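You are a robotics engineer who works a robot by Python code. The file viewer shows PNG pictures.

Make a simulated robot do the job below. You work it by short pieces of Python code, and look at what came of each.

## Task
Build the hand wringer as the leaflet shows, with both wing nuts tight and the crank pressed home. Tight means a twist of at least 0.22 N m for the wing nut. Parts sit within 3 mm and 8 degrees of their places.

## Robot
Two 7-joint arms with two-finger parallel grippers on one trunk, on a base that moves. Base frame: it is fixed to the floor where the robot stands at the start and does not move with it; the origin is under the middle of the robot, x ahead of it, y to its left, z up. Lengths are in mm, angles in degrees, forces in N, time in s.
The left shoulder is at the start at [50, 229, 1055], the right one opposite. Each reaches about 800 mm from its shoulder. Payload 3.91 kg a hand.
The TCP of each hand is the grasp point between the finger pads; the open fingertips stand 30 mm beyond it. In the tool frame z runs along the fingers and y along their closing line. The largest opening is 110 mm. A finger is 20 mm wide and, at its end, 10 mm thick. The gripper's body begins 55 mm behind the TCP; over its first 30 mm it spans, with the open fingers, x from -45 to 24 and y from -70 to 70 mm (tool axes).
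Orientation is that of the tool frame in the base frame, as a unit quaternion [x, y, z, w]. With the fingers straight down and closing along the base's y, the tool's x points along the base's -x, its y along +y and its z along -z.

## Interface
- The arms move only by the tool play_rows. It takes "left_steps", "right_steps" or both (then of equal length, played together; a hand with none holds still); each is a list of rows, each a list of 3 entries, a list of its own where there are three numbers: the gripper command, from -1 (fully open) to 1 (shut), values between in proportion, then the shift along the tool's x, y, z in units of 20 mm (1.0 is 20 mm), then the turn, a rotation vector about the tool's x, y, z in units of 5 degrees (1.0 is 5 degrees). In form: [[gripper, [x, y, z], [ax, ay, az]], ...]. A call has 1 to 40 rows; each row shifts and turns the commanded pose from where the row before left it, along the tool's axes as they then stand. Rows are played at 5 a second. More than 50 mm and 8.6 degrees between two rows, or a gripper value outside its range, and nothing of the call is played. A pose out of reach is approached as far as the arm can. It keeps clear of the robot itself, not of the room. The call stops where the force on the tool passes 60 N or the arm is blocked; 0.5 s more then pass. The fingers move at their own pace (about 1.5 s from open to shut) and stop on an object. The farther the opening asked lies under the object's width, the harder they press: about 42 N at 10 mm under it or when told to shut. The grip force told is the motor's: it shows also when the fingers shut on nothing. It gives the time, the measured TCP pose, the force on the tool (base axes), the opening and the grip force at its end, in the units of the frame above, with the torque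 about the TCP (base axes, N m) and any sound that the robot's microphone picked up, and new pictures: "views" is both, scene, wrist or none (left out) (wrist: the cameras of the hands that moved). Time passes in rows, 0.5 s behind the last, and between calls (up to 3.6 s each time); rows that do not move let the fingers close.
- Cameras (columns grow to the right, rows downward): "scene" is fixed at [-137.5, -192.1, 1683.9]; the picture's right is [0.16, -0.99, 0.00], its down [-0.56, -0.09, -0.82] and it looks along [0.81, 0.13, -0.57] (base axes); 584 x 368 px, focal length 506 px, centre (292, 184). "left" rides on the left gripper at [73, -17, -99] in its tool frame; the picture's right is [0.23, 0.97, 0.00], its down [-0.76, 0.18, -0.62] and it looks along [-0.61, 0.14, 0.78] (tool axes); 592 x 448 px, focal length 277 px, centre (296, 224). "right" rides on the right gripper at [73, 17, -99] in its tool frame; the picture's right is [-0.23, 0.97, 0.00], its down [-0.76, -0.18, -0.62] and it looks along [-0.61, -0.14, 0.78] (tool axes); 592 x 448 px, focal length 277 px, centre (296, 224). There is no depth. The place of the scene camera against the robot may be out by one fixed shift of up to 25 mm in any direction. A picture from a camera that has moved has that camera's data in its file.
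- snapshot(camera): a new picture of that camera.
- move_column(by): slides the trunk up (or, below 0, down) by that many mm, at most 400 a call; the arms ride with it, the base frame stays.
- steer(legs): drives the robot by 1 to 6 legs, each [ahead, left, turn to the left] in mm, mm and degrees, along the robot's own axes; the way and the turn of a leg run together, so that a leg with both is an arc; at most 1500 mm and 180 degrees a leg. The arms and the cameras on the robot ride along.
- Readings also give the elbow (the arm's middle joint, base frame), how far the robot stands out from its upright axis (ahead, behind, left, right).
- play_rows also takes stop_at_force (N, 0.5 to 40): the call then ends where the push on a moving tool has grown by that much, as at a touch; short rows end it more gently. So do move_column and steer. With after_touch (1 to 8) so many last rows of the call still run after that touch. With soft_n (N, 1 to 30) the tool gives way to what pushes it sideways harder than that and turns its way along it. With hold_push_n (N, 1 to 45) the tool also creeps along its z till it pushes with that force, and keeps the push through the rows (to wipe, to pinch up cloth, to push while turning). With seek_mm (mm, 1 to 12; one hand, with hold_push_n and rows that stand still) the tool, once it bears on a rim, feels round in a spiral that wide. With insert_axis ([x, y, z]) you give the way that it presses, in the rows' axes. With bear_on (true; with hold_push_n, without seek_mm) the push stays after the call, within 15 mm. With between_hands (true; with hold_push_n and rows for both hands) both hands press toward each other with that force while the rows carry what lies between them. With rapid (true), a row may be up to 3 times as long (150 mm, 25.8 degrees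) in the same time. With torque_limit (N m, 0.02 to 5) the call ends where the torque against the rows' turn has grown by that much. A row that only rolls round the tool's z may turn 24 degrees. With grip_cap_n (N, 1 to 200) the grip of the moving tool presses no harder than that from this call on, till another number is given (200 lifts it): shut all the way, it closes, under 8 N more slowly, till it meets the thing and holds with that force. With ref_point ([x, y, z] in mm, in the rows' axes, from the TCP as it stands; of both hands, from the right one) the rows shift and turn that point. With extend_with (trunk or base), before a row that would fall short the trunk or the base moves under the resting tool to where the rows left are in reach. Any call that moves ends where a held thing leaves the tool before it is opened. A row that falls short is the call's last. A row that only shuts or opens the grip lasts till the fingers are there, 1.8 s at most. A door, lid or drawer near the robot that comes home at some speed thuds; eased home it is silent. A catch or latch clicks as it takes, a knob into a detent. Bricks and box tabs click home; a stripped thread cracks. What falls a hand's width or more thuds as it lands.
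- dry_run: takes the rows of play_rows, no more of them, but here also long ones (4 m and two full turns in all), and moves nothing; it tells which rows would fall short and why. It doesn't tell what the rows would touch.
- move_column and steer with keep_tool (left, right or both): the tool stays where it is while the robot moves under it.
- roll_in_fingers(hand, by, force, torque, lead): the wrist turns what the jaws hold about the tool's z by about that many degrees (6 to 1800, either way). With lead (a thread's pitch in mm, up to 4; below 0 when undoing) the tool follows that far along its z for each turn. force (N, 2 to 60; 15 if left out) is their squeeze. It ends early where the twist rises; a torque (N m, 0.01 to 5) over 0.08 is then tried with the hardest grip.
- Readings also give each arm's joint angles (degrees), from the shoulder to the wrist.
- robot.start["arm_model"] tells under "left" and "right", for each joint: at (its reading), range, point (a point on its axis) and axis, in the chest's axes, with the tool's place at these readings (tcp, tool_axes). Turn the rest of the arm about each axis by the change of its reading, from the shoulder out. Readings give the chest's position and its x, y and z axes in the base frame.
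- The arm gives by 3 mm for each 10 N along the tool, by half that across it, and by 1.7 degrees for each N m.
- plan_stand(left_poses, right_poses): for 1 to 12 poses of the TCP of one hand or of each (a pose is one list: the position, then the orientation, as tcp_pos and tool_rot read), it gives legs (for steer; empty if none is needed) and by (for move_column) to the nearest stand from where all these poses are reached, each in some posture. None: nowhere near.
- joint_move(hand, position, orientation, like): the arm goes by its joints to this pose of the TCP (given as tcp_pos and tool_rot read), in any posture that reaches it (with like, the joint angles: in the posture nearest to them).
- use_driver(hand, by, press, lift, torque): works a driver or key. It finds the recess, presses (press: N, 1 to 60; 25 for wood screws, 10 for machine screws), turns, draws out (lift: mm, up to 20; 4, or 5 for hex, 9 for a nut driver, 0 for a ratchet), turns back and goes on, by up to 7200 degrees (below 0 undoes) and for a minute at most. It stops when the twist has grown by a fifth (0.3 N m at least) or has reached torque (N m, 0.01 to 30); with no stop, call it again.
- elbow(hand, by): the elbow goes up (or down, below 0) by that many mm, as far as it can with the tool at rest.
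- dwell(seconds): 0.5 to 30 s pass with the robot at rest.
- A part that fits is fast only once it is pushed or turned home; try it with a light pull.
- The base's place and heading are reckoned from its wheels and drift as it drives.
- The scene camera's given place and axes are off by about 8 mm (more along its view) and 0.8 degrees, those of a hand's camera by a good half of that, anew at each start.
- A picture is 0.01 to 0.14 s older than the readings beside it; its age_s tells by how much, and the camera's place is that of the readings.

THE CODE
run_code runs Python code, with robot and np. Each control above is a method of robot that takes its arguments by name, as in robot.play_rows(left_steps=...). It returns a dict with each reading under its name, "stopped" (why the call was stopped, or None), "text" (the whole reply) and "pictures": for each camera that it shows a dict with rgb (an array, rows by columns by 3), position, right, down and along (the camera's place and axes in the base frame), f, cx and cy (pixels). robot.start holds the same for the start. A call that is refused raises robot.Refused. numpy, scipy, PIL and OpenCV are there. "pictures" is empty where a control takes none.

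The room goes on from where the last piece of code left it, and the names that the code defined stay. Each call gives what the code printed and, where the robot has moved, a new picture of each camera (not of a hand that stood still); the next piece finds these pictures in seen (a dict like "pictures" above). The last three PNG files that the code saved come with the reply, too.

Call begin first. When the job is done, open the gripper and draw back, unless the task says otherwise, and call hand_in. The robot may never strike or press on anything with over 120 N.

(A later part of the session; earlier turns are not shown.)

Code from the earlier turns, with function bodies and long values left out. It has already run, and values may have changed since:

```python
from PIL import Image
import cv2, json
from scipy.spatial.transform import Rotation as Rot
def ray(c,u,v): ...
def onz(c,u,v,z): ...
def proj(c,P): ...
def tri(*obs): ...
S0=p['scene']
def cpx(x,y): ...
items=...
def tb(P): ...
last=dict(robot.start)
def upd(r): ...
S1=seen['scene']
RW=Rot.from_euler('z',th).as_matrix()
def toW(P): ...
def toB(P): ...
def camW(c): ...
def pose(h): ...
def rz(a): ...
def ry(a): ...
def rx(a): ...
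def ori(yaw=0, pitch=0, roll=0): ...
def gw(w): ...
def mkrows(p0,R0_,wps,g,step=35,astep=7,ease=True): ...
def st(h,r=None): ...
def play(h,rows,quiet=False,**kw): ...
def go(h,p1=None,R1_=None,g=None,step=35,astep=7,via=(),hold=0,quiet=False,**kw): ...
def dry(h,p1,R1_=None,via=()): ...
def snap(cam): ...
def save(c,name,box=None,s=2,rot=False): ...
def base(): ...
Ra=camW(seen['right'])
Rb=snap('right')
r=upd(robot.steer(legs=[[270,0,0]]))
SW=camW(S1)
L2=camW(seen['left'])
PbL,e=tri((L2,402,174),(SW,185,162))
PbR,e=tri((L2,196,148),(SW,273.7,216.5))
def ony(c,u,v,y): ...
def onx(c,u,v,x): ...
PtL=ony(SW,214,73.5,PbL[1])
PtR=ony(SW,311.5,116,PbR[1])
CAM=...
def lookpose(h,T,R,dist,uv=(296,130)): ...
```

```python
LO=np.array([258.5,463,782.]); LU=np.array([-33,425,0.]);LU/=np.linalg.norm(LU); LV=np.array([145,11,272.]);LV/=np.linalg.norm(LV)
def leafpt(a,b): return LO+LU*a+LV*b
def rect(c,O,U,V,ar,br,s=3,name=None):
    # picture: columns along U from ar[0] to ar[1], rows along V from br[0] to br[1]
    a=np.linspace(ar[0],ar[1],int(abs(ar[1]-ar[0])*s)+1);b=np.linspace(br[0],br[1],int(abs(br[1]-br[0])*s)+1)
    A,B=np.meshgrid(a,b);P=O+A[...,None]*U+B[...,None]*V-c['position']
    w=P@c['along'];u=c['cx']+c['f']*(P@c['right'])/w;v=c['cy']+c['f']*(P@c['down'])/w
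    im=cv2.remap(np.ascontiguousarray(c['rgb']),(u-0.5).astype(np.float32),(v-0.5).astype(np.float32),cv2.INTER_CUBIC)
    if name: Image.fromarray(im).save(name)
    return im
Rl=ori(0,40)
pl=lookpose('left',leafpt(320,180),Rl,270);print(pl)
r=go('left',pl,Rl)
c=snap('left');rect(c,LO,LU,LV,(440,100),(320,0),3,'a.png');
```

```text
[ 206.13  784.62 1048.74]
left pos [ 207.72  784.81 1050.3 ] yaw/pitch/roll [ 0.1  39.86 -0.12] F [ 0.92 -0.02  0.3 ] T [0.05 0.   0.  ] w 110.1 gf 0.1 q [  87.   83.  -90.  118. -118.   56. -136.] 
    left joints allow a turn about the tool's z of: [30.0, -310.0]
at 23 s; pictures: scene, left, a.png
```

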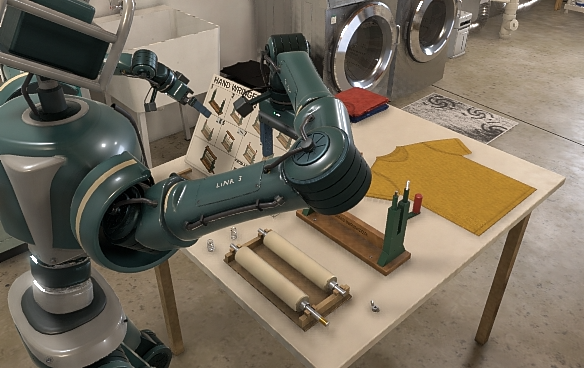

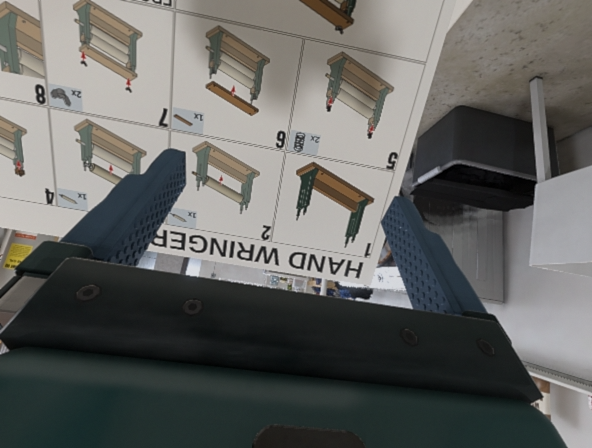

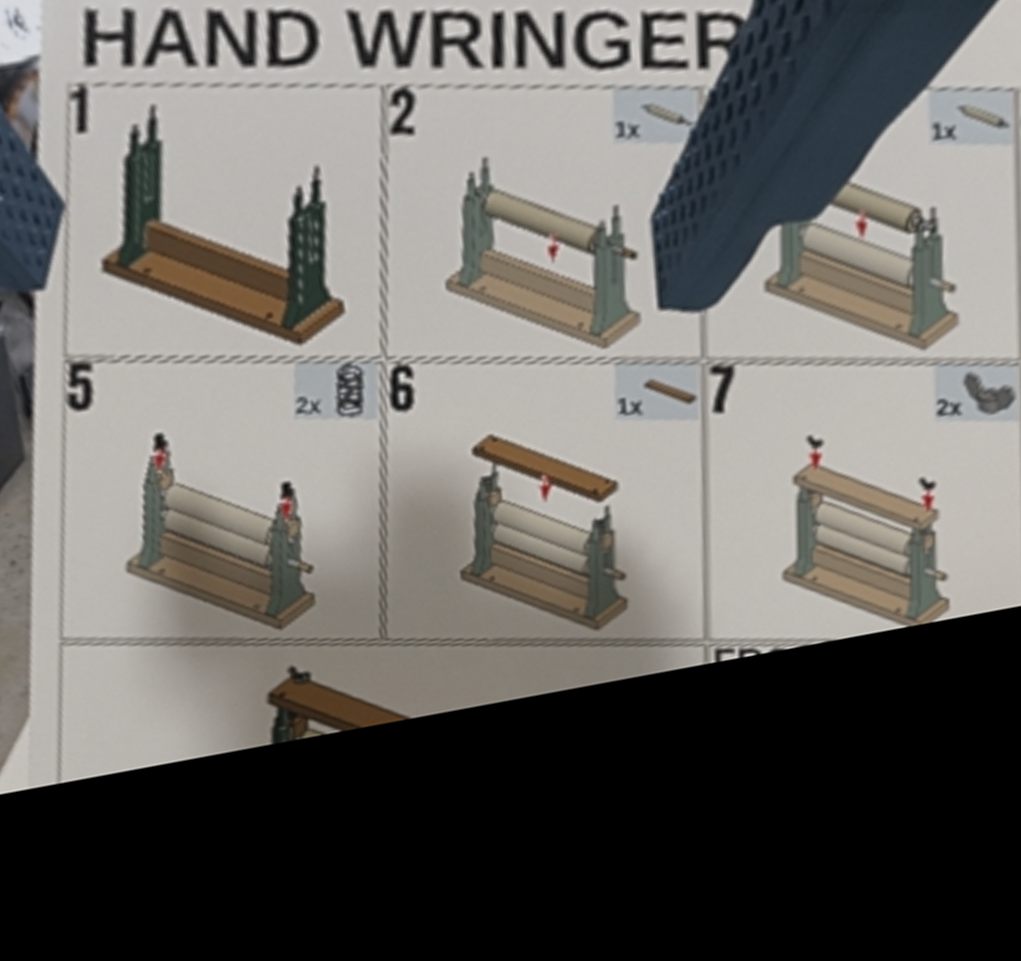

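```python
def leaflook(a,b,dist=195,name='a.png',w=90,hh=60):
    pl=lookpose('left',leafpt(a,b),Rl,dist,(296,110))
    r=go('left',pl,Rl,quiet=True)
    if r['stopped']: print(r['stopped'])
    c=snap('left');rect(c,LO,LU,LV,(a+w,a-w),(b+hh,b-hh),6,name);return c
c1=leaflook(205,245,name='a.png');c2=leaflook(60,245,name='b.png');c3=leaflook(60,155,name='c.png')
st('left')
```

```text
left pos [ 282.57  533.71 1000.6 ] yaw/pitch/roll [-0.39 39.97  0.49] F [ 0.36  0.03 -0.4 ] T [ 0.01  0.02 -0.01] w 110.1 gf 0.0 q [  84.   36.  -93.  104. -136.   72. -104.]
at 27 s; pictures: scene, left, a.png, b.png, c.png
```

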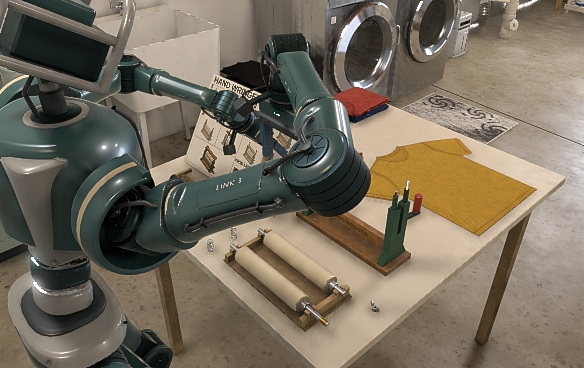

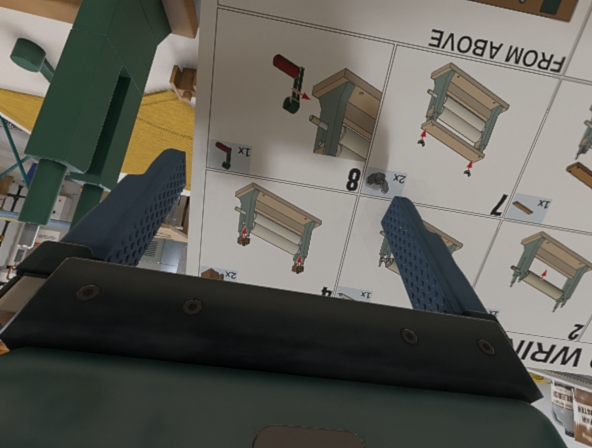

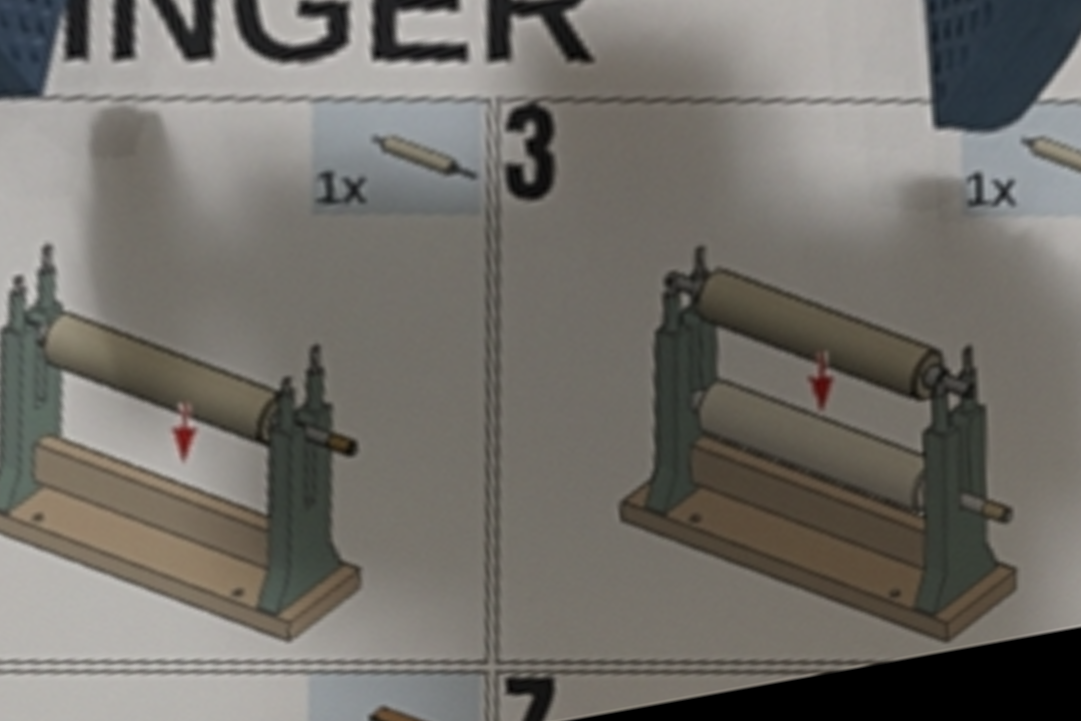

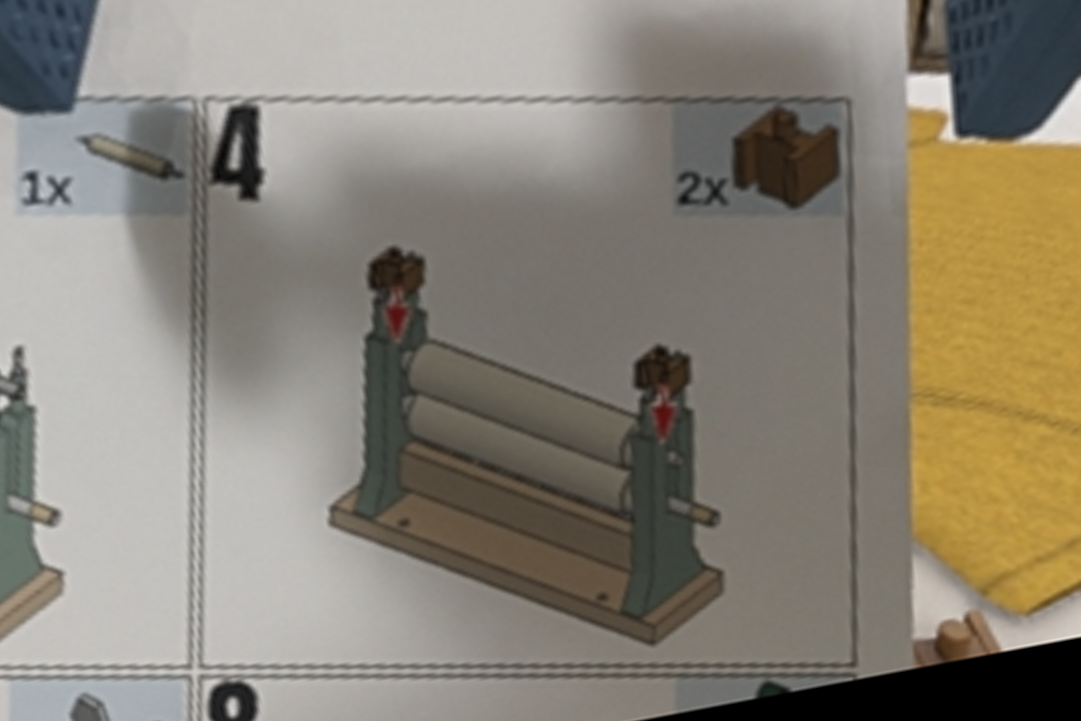

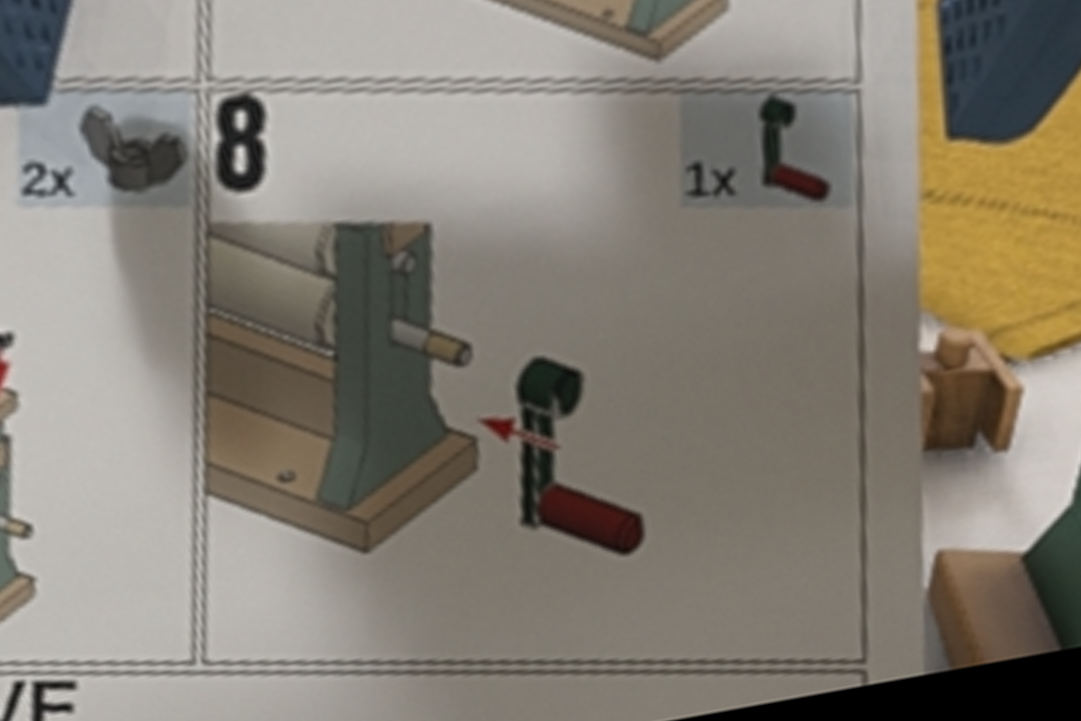

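```python
c4=leaflook(205,150,name='a.png',w=100);c5=leaflook(340,150,name='b.png',w=100);c6=leaflook(310,65,name='c.png',w=100)
st('left')
```

```text
left pos [225.46 777.47 917.5 ] yaw/pitch/roll [ 0.25 40.19 -0.32] F [-0.94  0.52  0.5 ] T [0.02 0.   0.  ] w 110.1 gf 0.0 q [  71.   74.  -95.  109. -139.   41. -122.]
at 31 s; pictures: scene, left, a.png, b.png, c.png
```

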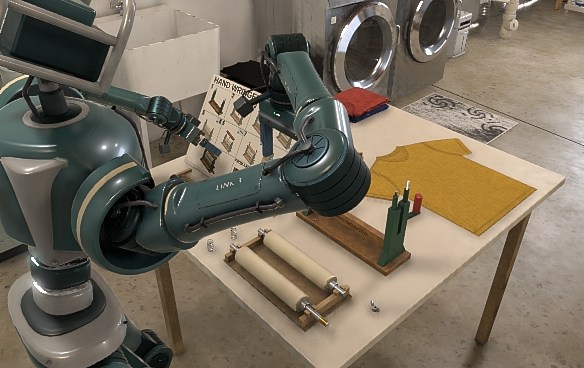

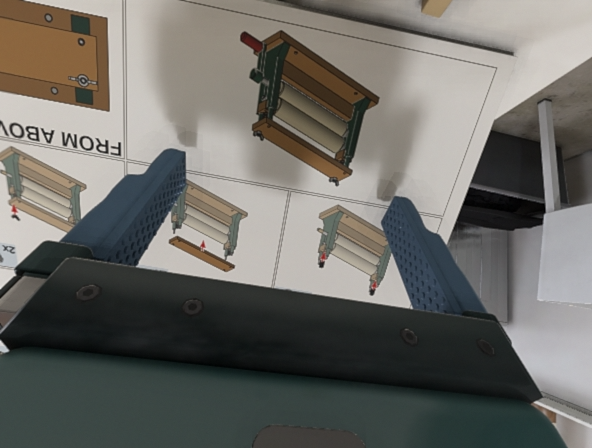

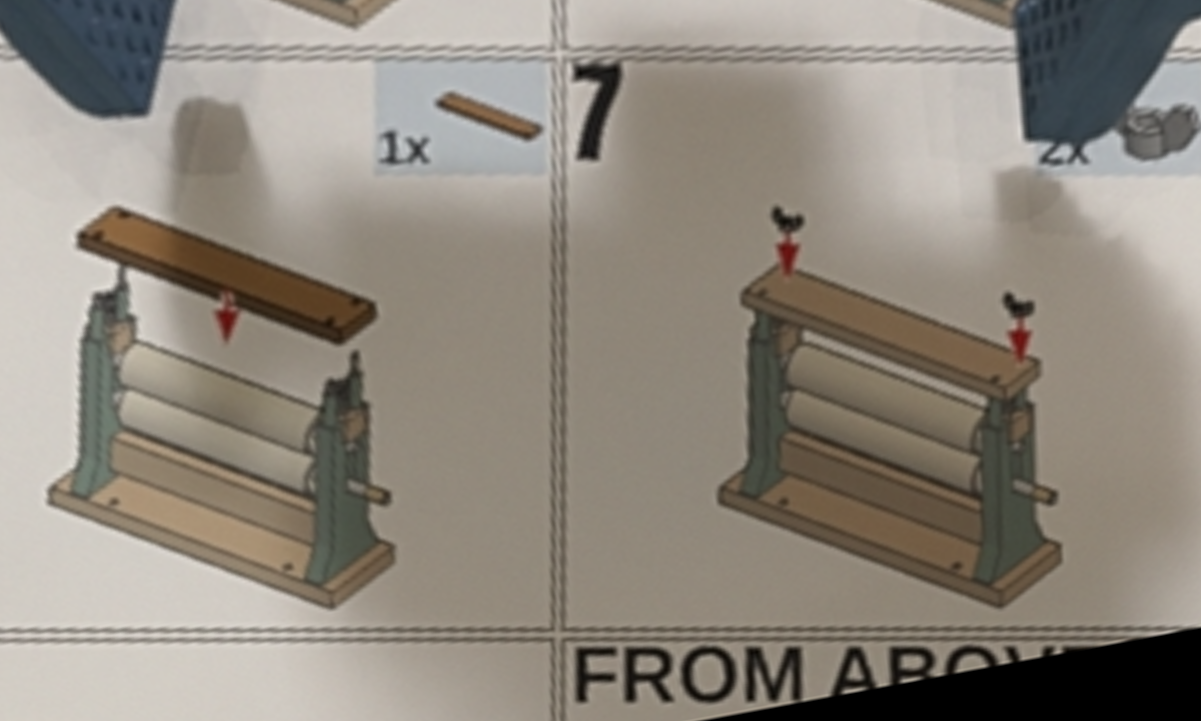

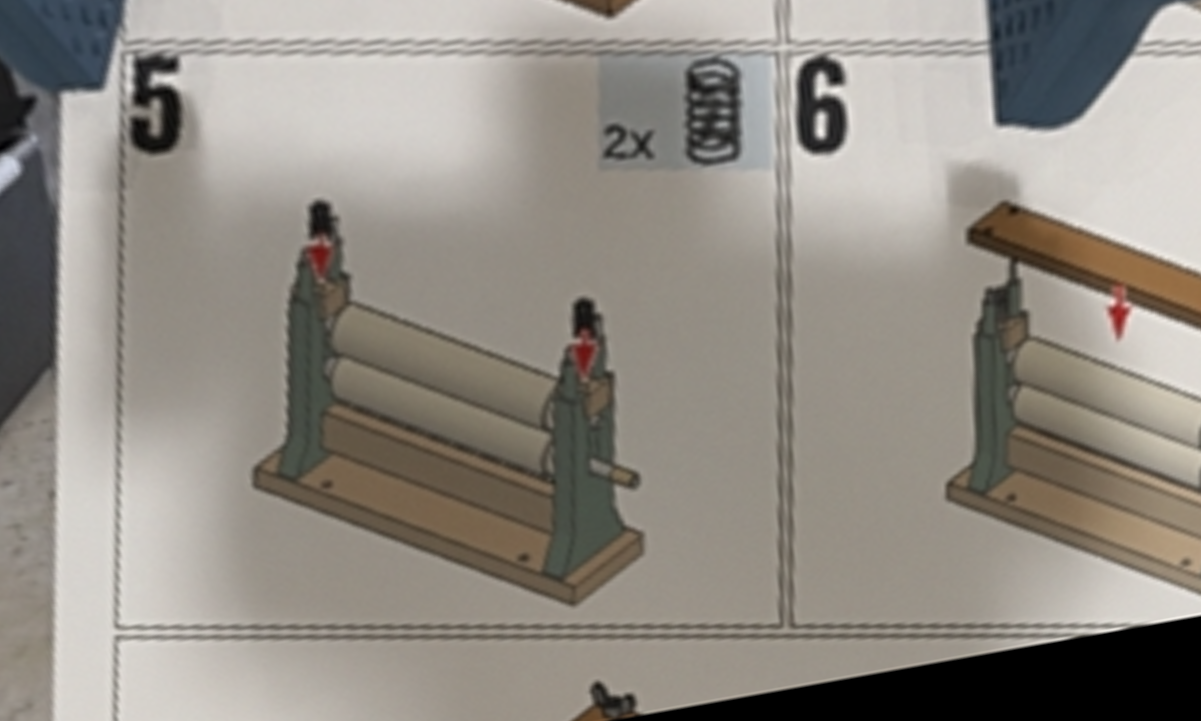

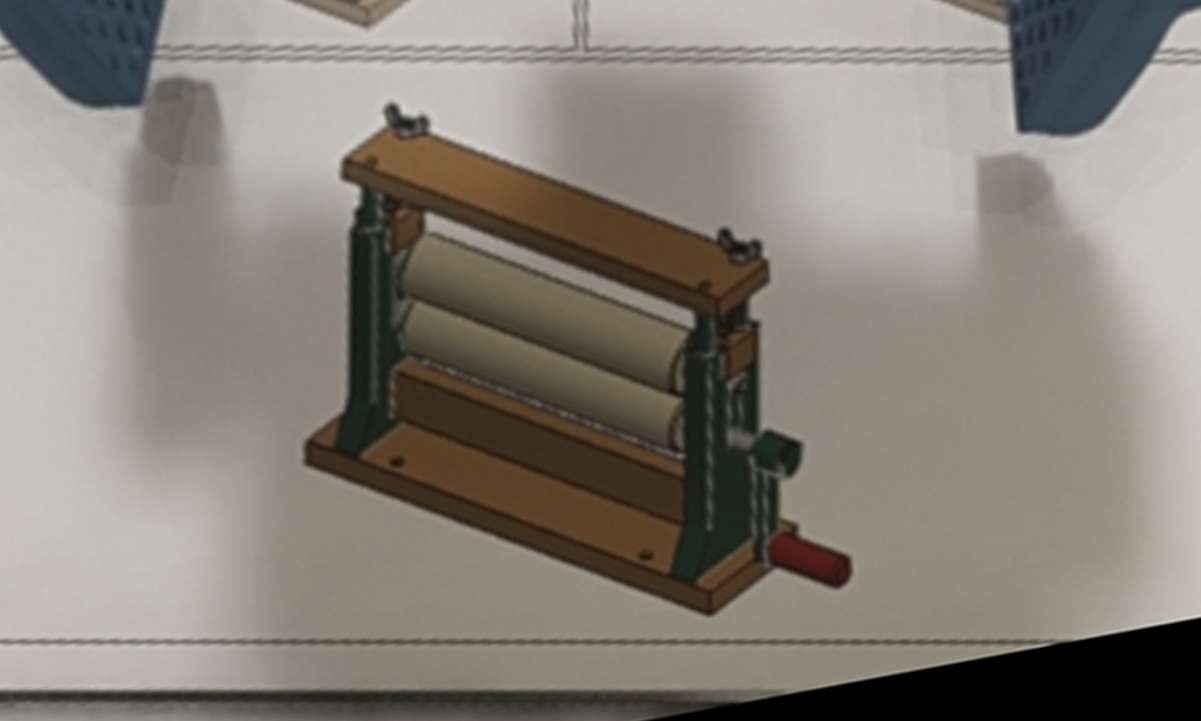

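```python
c7=leaflook(125,65,dist=215,name='a.png',w=110)
st('left')
r=go('left',[120,600,1000],ori(0,0))
pl=lookpose('left',[80,465,790],ori(0,0),240);print(pl)
```

```text
left pos [218.24 591.7  930.  ] yaw/pitch/roll [-0.13 39.78  0.2 ] F [-0.07  0.72 -1.  ] T [-0.04 -0.02  0.01] w 110.1 gf 0.1 q [  73.   50.  -96.  117. -148.   68.  -99.] 
left pos [ 120.68  601.04 1002.2 ] yaw/pitch/roll [-0.06  0.11  0.04] F [-0.31 -0.25 -0.2 ] T [-0.01  0.02  0.01] w 110.1 gf 0.1 q [  86.   51.  -88.  117.  -93.   90. -114.] 
    left joints allow a turn about the tool's z of: [50.0, -280.0]
[ 73.41 463.48 916.66]
at 35 s; pictures: scene, left, a.png
```

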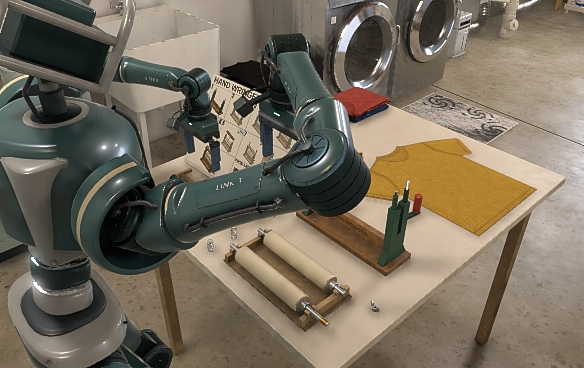

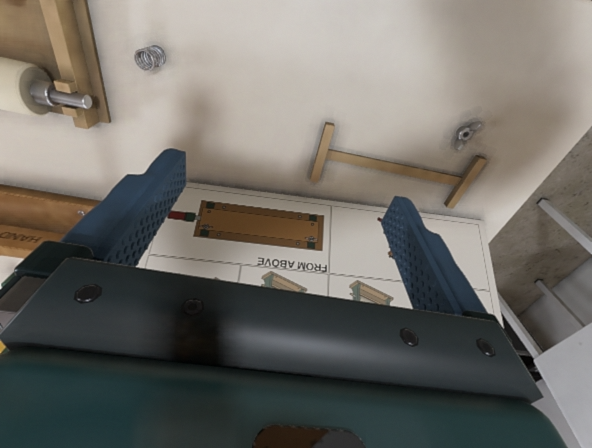

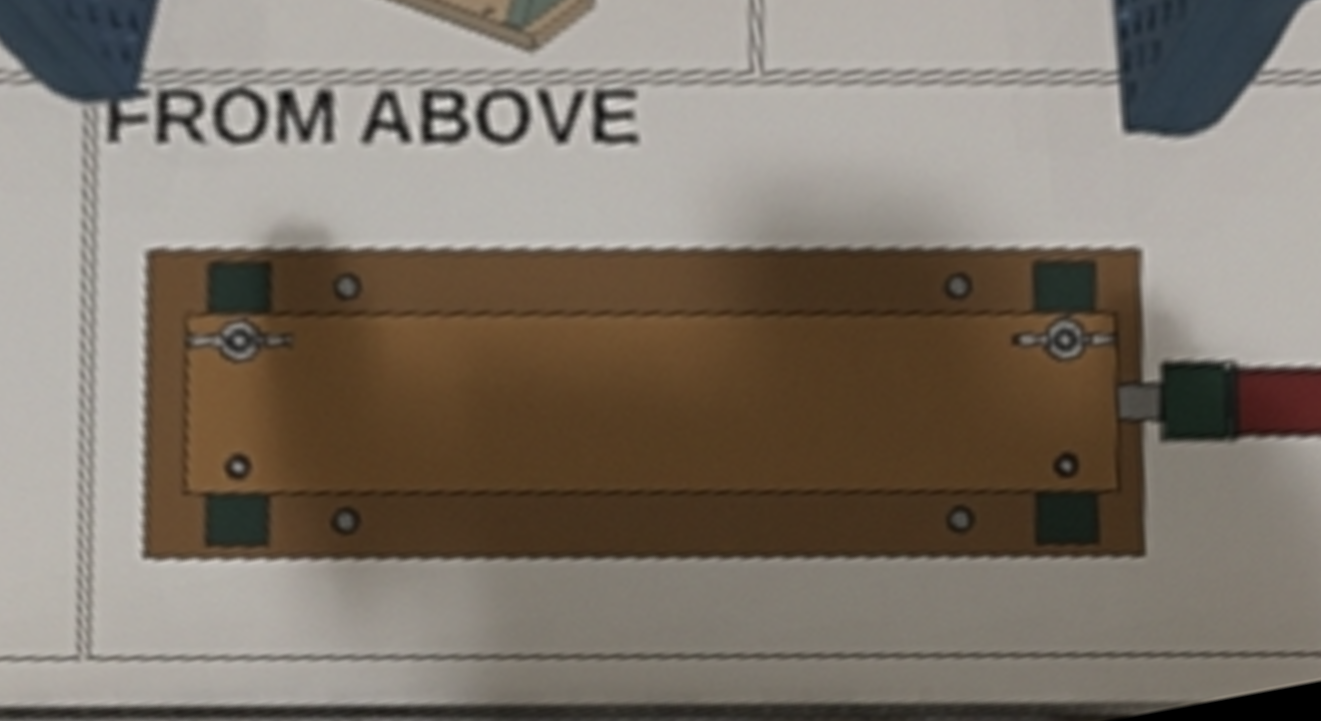

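```python
r=go('left',[100,600,1250],ori(0,0))
r=upd(robot.steer(legs=[[100,0,0]])); print(r['stopped']);base();st('left');st('right')
dry('left',[420,620,1250],ori(0,25))
```

```text
left pos [  98.29  600.33 1249.2 ] yaw/pitch/roll [0.05 0.07 0.15] F [-1.34  0.07 -0.9 ] T [-0.02 -0.   -0.03] w 110.1 gf 0.1 q [ 128.   46.  -93.  104.  -58.  107. -117.] 
    left joints allow a turn about the tool's z of: [60.0, -310.0]
None
base [-176.31  406.05    0.  ] -0.5 chest [-179.22  408.97 1203.5 ] [424.0, 295.0, 499.0, 531.0] [-424.0, 79.0]
left pos [ 201.98  597.41 1249.  ] yaw/pitch/roll [-0.32  0.11  0.04] F [ 0.06 -0.08  0.8 ] T [-0.   -0.03 -0.01] w 110.1 gf 0.1 q [ 128.   46.  -93.  104.  -58.  107. -117.] 
right pos [ 168.25  194.   1200.  ] yaw/pitch/roll [-0.53  0.08 -0.22] F [-0.44 -0.1  -0.4 ] T [-0.03  0.   -0.02] w 110.1 gf 0.1 q [ 137.   53. -108.  117.  -57.   96. -118.] 
4 every row is in reach
at 39 s; pictures: scene, right, left
```

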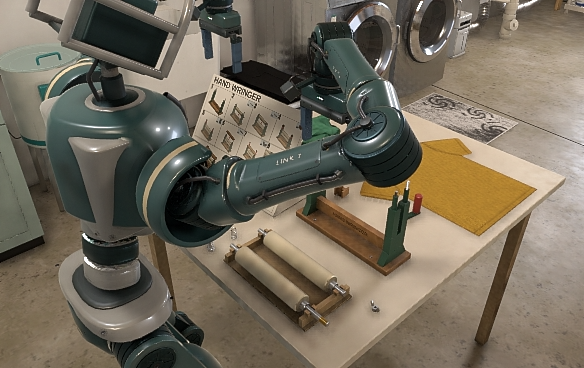

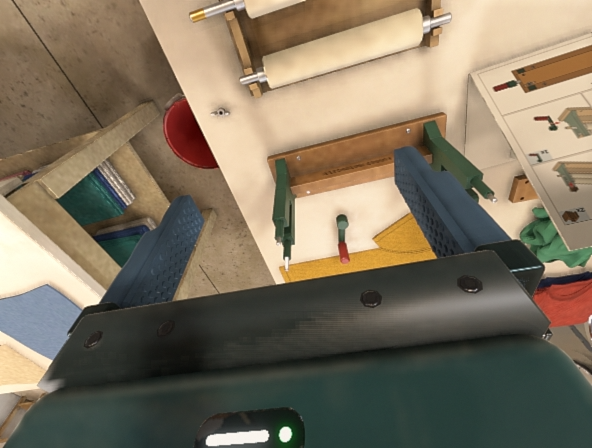

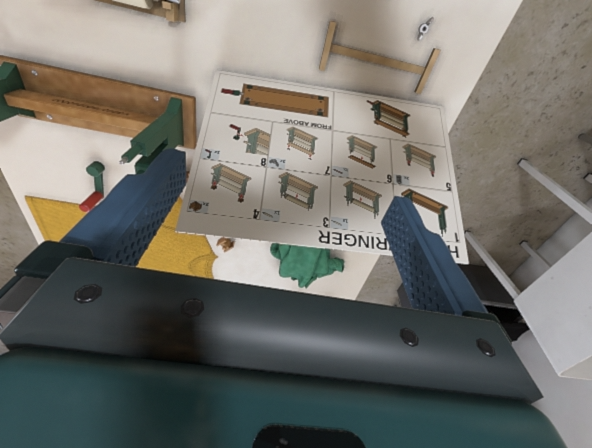

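```python
for P_,a in [([540,600,1250],25),([560,620,1270],35),([520,600,1200],15)]:
    dry('left',P_,ori(0,a))
```

```text
6 left hand would fall short: row 6 (row 6: joint 7 at its end (1 is at the shoulder); short by 21.0 mm and 1.0 degrees; the last pose is in reach with the trunk moved by 50.0 mm; with extend_with the robot looks for a place from which the rows are in reach)
6 left hand would fall short: row 6 (row 6: joint 7 at its end (1 is at the shoulder); short by 11.0 mm and 1.0 degrees; the last pose is in reach with the trunk moved by 50.0 mm; with extend_with the robot looks for a place from which the rows are in reach)
6 left hand would fall short: row 6 (row 6: joint 7 at its end (1 is at the shoulder); short by 18.0 mm and 1.0 degrees; the last pose is in reach with the trunk moved by 50.0 mm; with extend_with the robot looks for a place from which the rows are in reach)
at 39 s; pictures: scene
```

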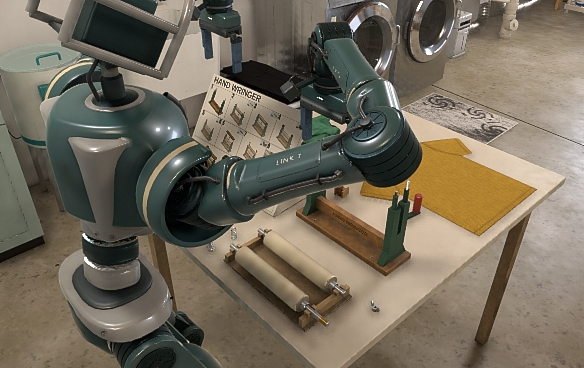

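```python
AM=robot.start['arm_model']
def fk(h,q,chest=None):
    m=AM[h];R=np.eye(3);t=np.zeros(3);pts=[]
    for i in range(7):
        a=np.array(m['axis'][i]);a=a/np.linalg.norm(a);pt=np.array(m['point'][i])
        pts.append(R@pt+t)
        Ri=Rot.from_rotvec(a*np.radians(q[i]-m['at'][i])).as_matrix()
        t=R@(pt-Ri@pt)+t;R=R@Ri
    tcp=R@np.array(m['tcp'])+t;Rt=R@np.array(m['tool_axes']).T
    if chest is None:
        cp=toW(last['chest position']);cR=RW.T@np.array(last['chest axes']).T
    else: cp,cR=chest
    return cR@tcp+cp,cR@Rt,np.array([cR@x+cp for x in pts])
for h in('left','right'):
    p_,R_,pts=fk(h,last[h+'_joint angles']);print(p_,pose(h)[0],np.degrees(Rot.from_matrix(R_.T@pose(h)[1]).magnitude()),pts[3],toW(last[h+'_elbow']))
r=go('left',[480,560,1200],ori(0,12))
save(snap('left'),'a.png',rot=True)
```

```text
[ 201.91  597.84 1248.4 ] [ 201.98  597.41 1249.  ] 0.21276986872548065 [  58.59  843.74 1343.4 ] [  60.19  841.66 1344.  ]
[ 166.66  193.71 1199.23] [ 168.25  194.   1200.  ] 0.0432966358712283 [   8.29  -57.89 1346.99] [   7.59  -59.62 1347.9 ]
left pos [ 481.76  557.83 1200.5 ] yaw/pitch/roll [-0.04 11.8   0.06] F [ 0.4  -0.96 -0.2 ] T [ 0.02 -0.01 -0.02] w 110.1 gf 0.2 q [ 110.    6.  -98.   28.  -81.   94. -159.] 
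    left joints allow a turn about the tool's z of: [10.0, -330.0]
at 41 s; pictures: scene, left, a.png
```

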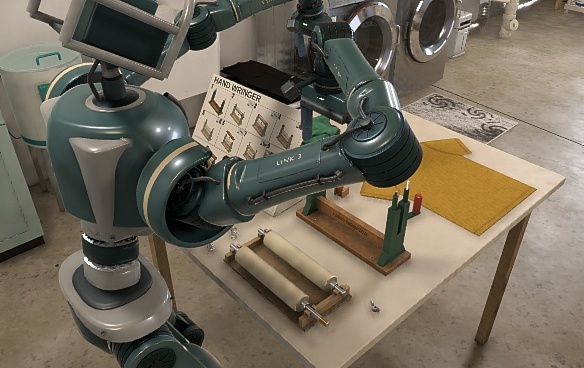

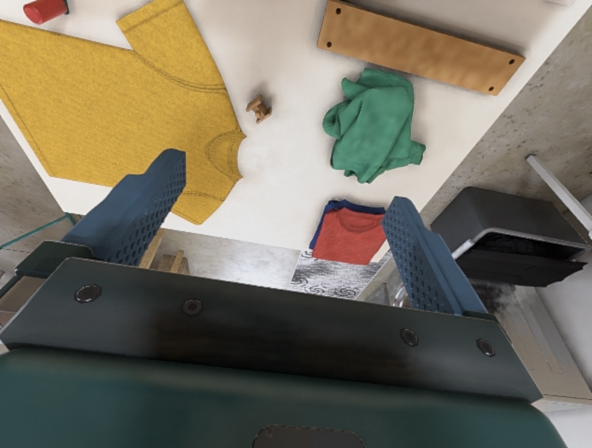

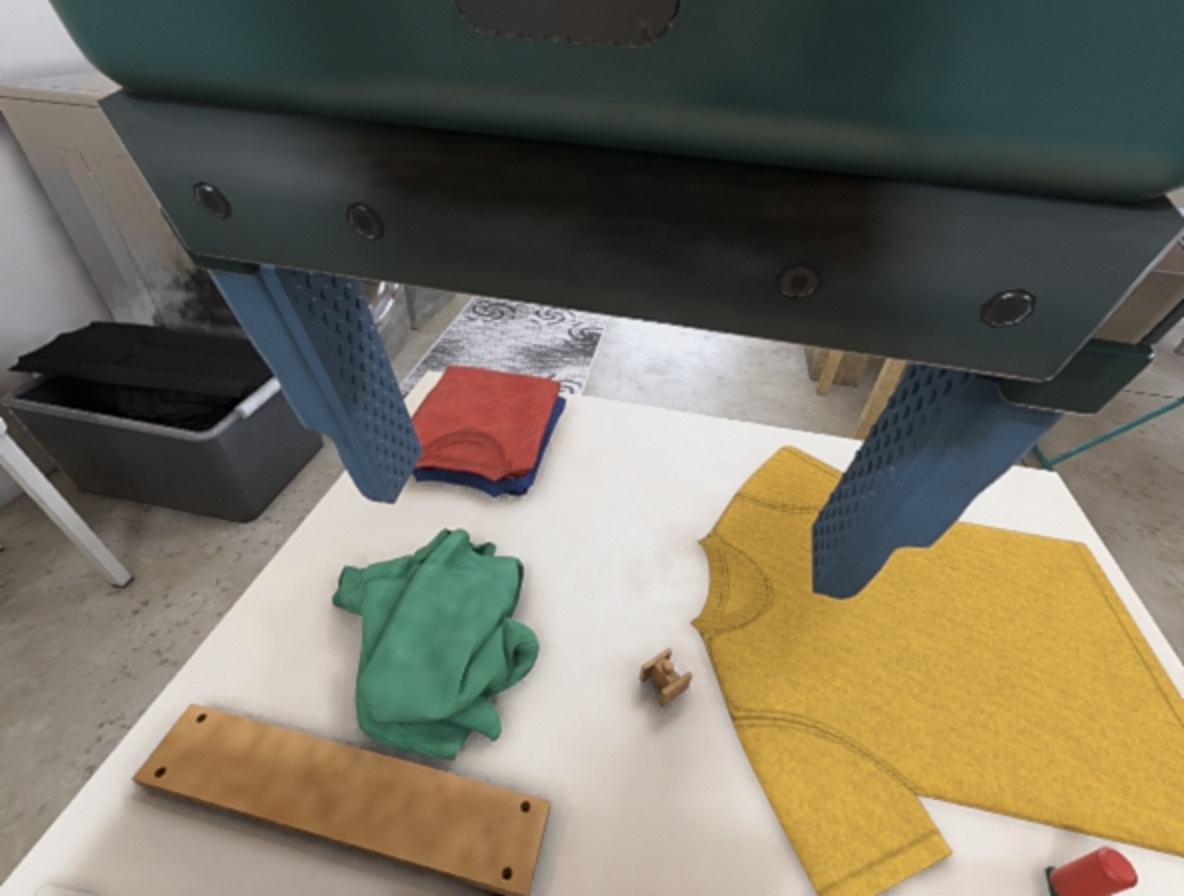

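```python
L3=camW(seen['left'])
r=go('left',[420,540,1160],ori(0,-8))
L4=snap('left')
EX=np.array([1.,0,0]);EY=np.array([0,1.,0]);EZ=np.array([0,0,1.])
def top(c,z,xr,yr,s=2,name='a.png',grid=50):
    # picture as seen by the robot: up = +X, left = +Y
    im=rect(c,np.array([0,0,z*1.]),EY,EX,(yr[1],yr[0]),(xr[1],xr[0]),s)
    im=np.ascontiguousarray(im)
    if grid:
        for y in range(int(np.ceil(yr[0]/grid))*grid,int(yr[1])+1,grid):
            u=int(round((yr[1]-y)*s));cv2.line(im,(u,0),(u,12),(255,0,255),1);cv2.putText(im,str(y),(u+2,22),0,0.4,(255,0,255),1)
            for x in range(int(np.ceil(xr[0]/grid))*grid,int(xr[1])+1,grid):
                v=int(round((xr[1]-x)*s));cv2.drawMarker(im,(u,v),(0,255,255),cv2.MARKER_CROSS,5)
        for x in range(int(np.ceil(xr[0]/grid))*grid,int(xr[1])+1,grid):
            v=int(round((xr[1]-x)*s));cv2.line(im,(0,v),(12,v),(255,0,255),1);cv2.putText(im,str(x),(14,v+4),0,0.4,(255,0,255),1)
    if name: Image.fromarray(im).save(name)
    return im
top(L4,780,(250,800),(150,1000),1.4,'a.png');
```

```text
left pos [ 419.7   542.31 1160.6 ] yaw/pitch/roll [-0.02 -7.73  0.17] F [ 0.1  -1.08  0.2 ] T [ 0.01 -0.02 -0.02] w 110.1 gf 0.1 q [ 106.    7.  -96.   33.  -75.  108. -153.] 
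    left joints allow a turn about the tool's z of: [20.0, -330.0]
at 42 s; pictures: scene, left, a.png
```

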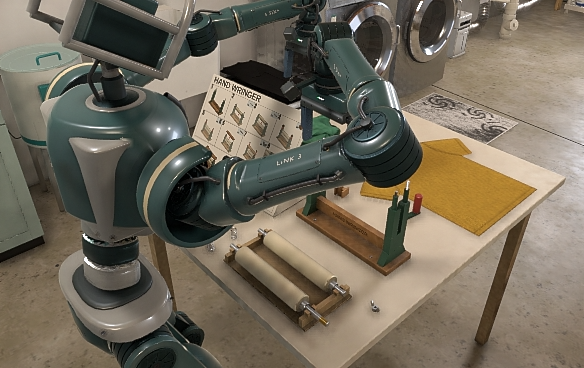

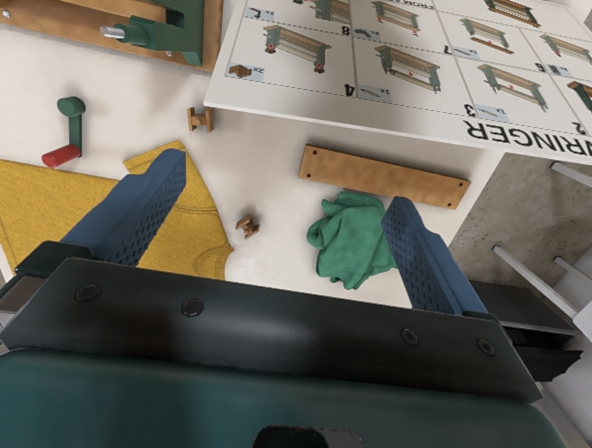

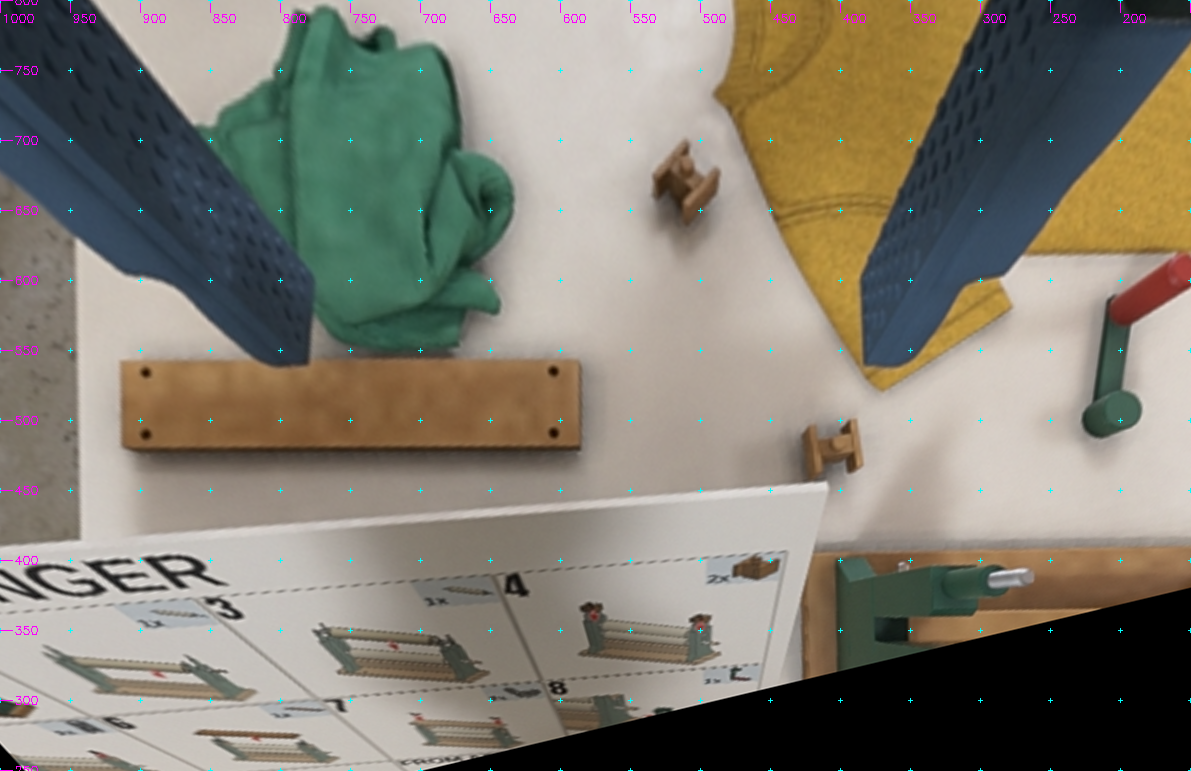

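```python
r=go('left',[200,640,1200],ori(0,0))
LOG=[]
def shot(h,tag=''):
    r=robot.snapshot(camera=h); upd({k:v for k,v in r.items() if k not in('text','stopped')})
    c=camW(r['pictures'][h]); c['hand']=h; c['tcp'],c['R']=pose(h); c['tag']=tag; c['q']=last[h+'_joint angles']; LOG.append(c); return c
print(robot.snapshot(camera='right').keys())
pl=lookpose('right',[360,115,970],ori(0,0),220);print(pl)
r=go('right',pl,ori(0,0))
c=shot('right');save(c,'a.png',(150,0,450,260),4,rot=True)
```

```text
left pos [ 199.67  639.79 1198.8 ] yaw/pitch/roll [ 0.05 -0.    0.  ] F [ 0.19 -0.23  0.1 ] T [-0.02 -0.04 -0.03] w 110.1 gf 0.0 q [ 119.   56.  -90.  112.  -65.  106. -119.] 
    left joints allow a turn about the tool's z of: [50.0, -310.0]
dict_keys(['stopped', 'text', 'taken', 'pictures'])
[ 360.41  114.65 1078.01]
right pos [ 360.3   116.43 1080.7 ] yaw/pitch/roll [ 0.15 -0.32 -0.11] F [-0.22  0.59 -0.2 ] T [0.   0.   0.01] w 110.1 gf 0.0 q [ 112.   43. -114.   78.  -72.   85. -150.] 
    right joints allow a turn about the tool's z of: [330.0, -20.0]
at 47 s; pictures: scene, right, left, a.png
```

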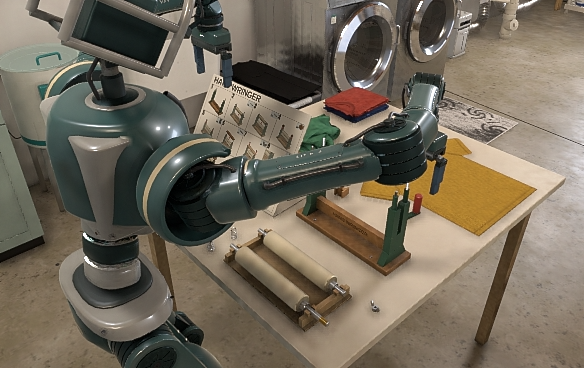

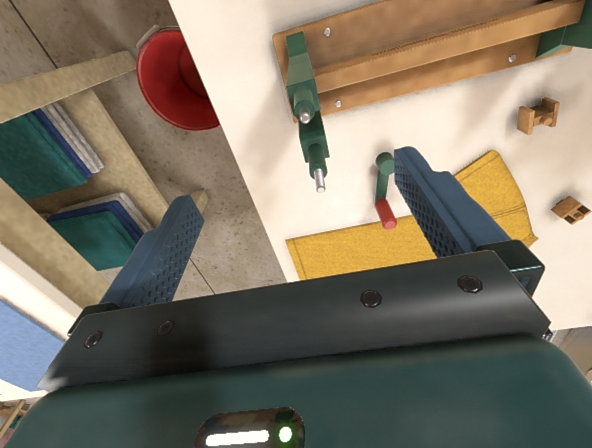

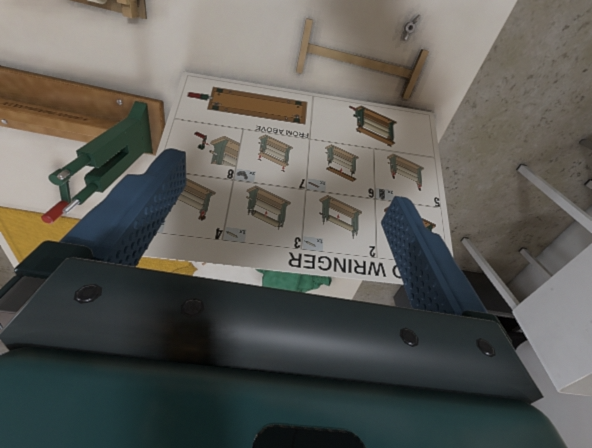

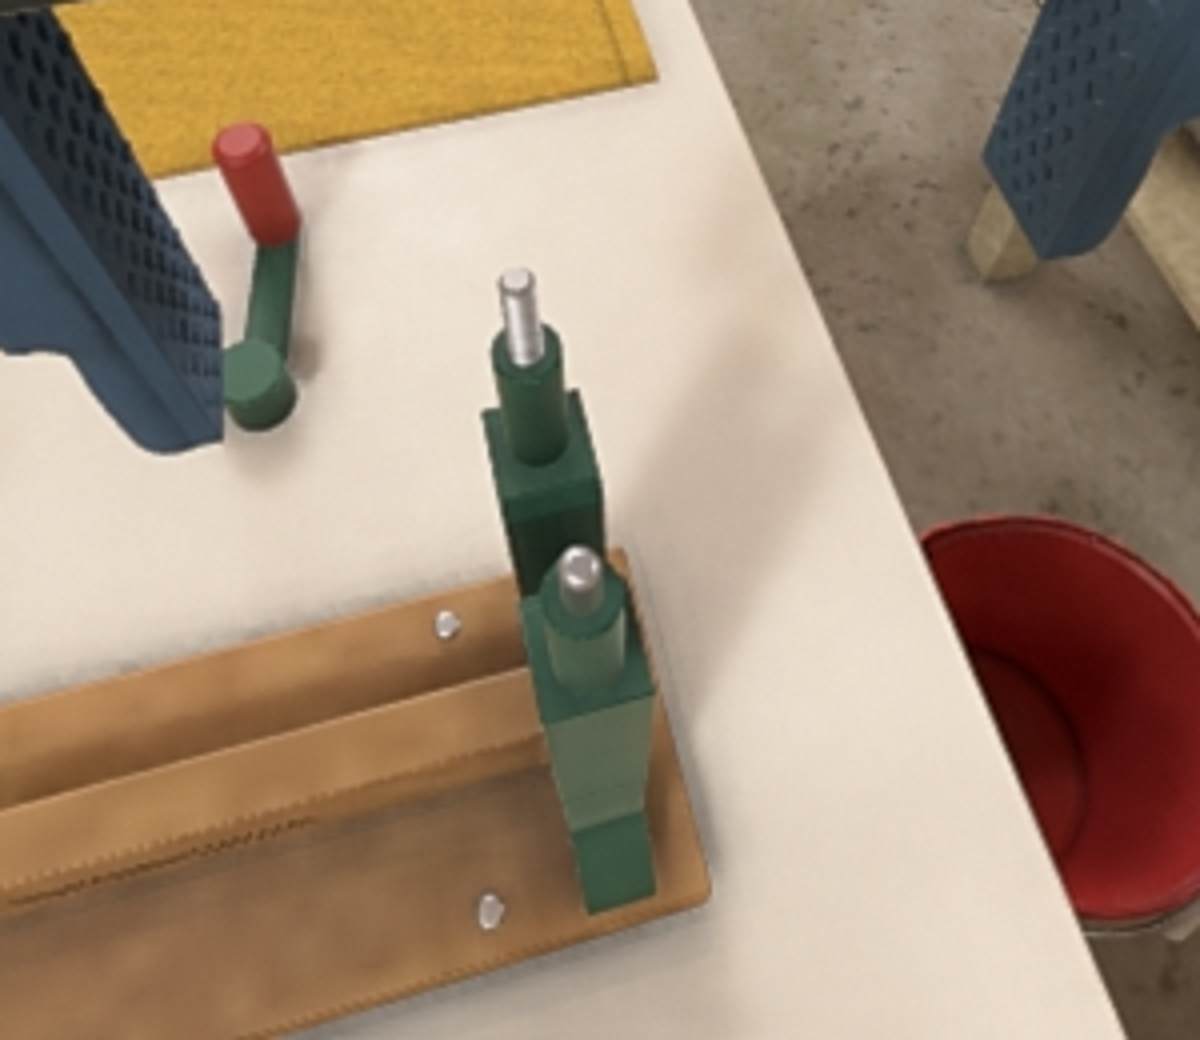

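```python
def tour(h,lst):
    out=[]
    for T_,yaw,pit,dist in lst:
        R_=ori(yaw,pit);pl=lookpose(h,T_,R_,dist,(296,120))
        r=go(h,pl,R_,hold=2,quiet=True)
        p_,Rm=pose(h)
        print(pl,p_-pl,np.degrees(Rot.from_matrix(Rm.T@R_).magnitude()).round(1),r['stopped'],np.array(last[h+'_joint angles']).round(0))
        if r['stopped']:break
        out.append(shot(h))
    return out
def sheet(cs,name,cols=2,box=(0,0,592,300),s=1):
    ims=[np.array(Image.fromarray(c['rgb']).crop(box).resize((int((box[2]-box[0])*s),int((box[3]-box[1])*s)),Image.BICUBIC)) for c in cs]
    while len(ims)%cols: ims.append(ims[0]*0)
    Image.fromarray(np.vstack([np.hstack(ims[i:i+cols]) for i in range(0,len(ims),cols)])).save(name)
A=tour('right',[([360,115,970],-40,0,230),([360,115,970],-90,0,230),([360,115,940],-90,30,260),([360,115,970],-140,0,230),([350,200,880],-140,0,340),([350,250,880],-60,0,340)])
sheet(A,'a.png')
```

```text
[ 362.23  111.6  1089.8 ] [-0.67 -0.35 -3.3 ] 0.3 None [ 115.   42. -118.   77.  -70.   84. -111.]
[ 358.83  111.11 1089.8 ] [-0.02 -0.29  0.1 ] 0.4 None [ 119.   41. -124.   78.  -66.   82.  -62.]
[ 360.9   193.61 1065.9 ] [1.96 0.39 1.1 ] 0.4 None [ 116.   17. -128.   76.  -78.   92.  -42.]
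[ 356.27  113.4  1089.8 ] [-0.44 -1.14  1.  ] 0.2 None [ 119.   41. -123.   79.  -66.   83.  -11.]
[ 376.46  213.84 1104.44] [-0.47 -1.14 -1.44] 0.3 None [ 116.   28. -119.   72.  -62.   83.   -4.]
[ 340.96  278.46 1104.44] [-0.42  0.32 -0.14] 0.2 None [ 114.   25. -110.   81.  -68.   85.  -70.]
at 60 s; pictures: scene, right, a.png
```

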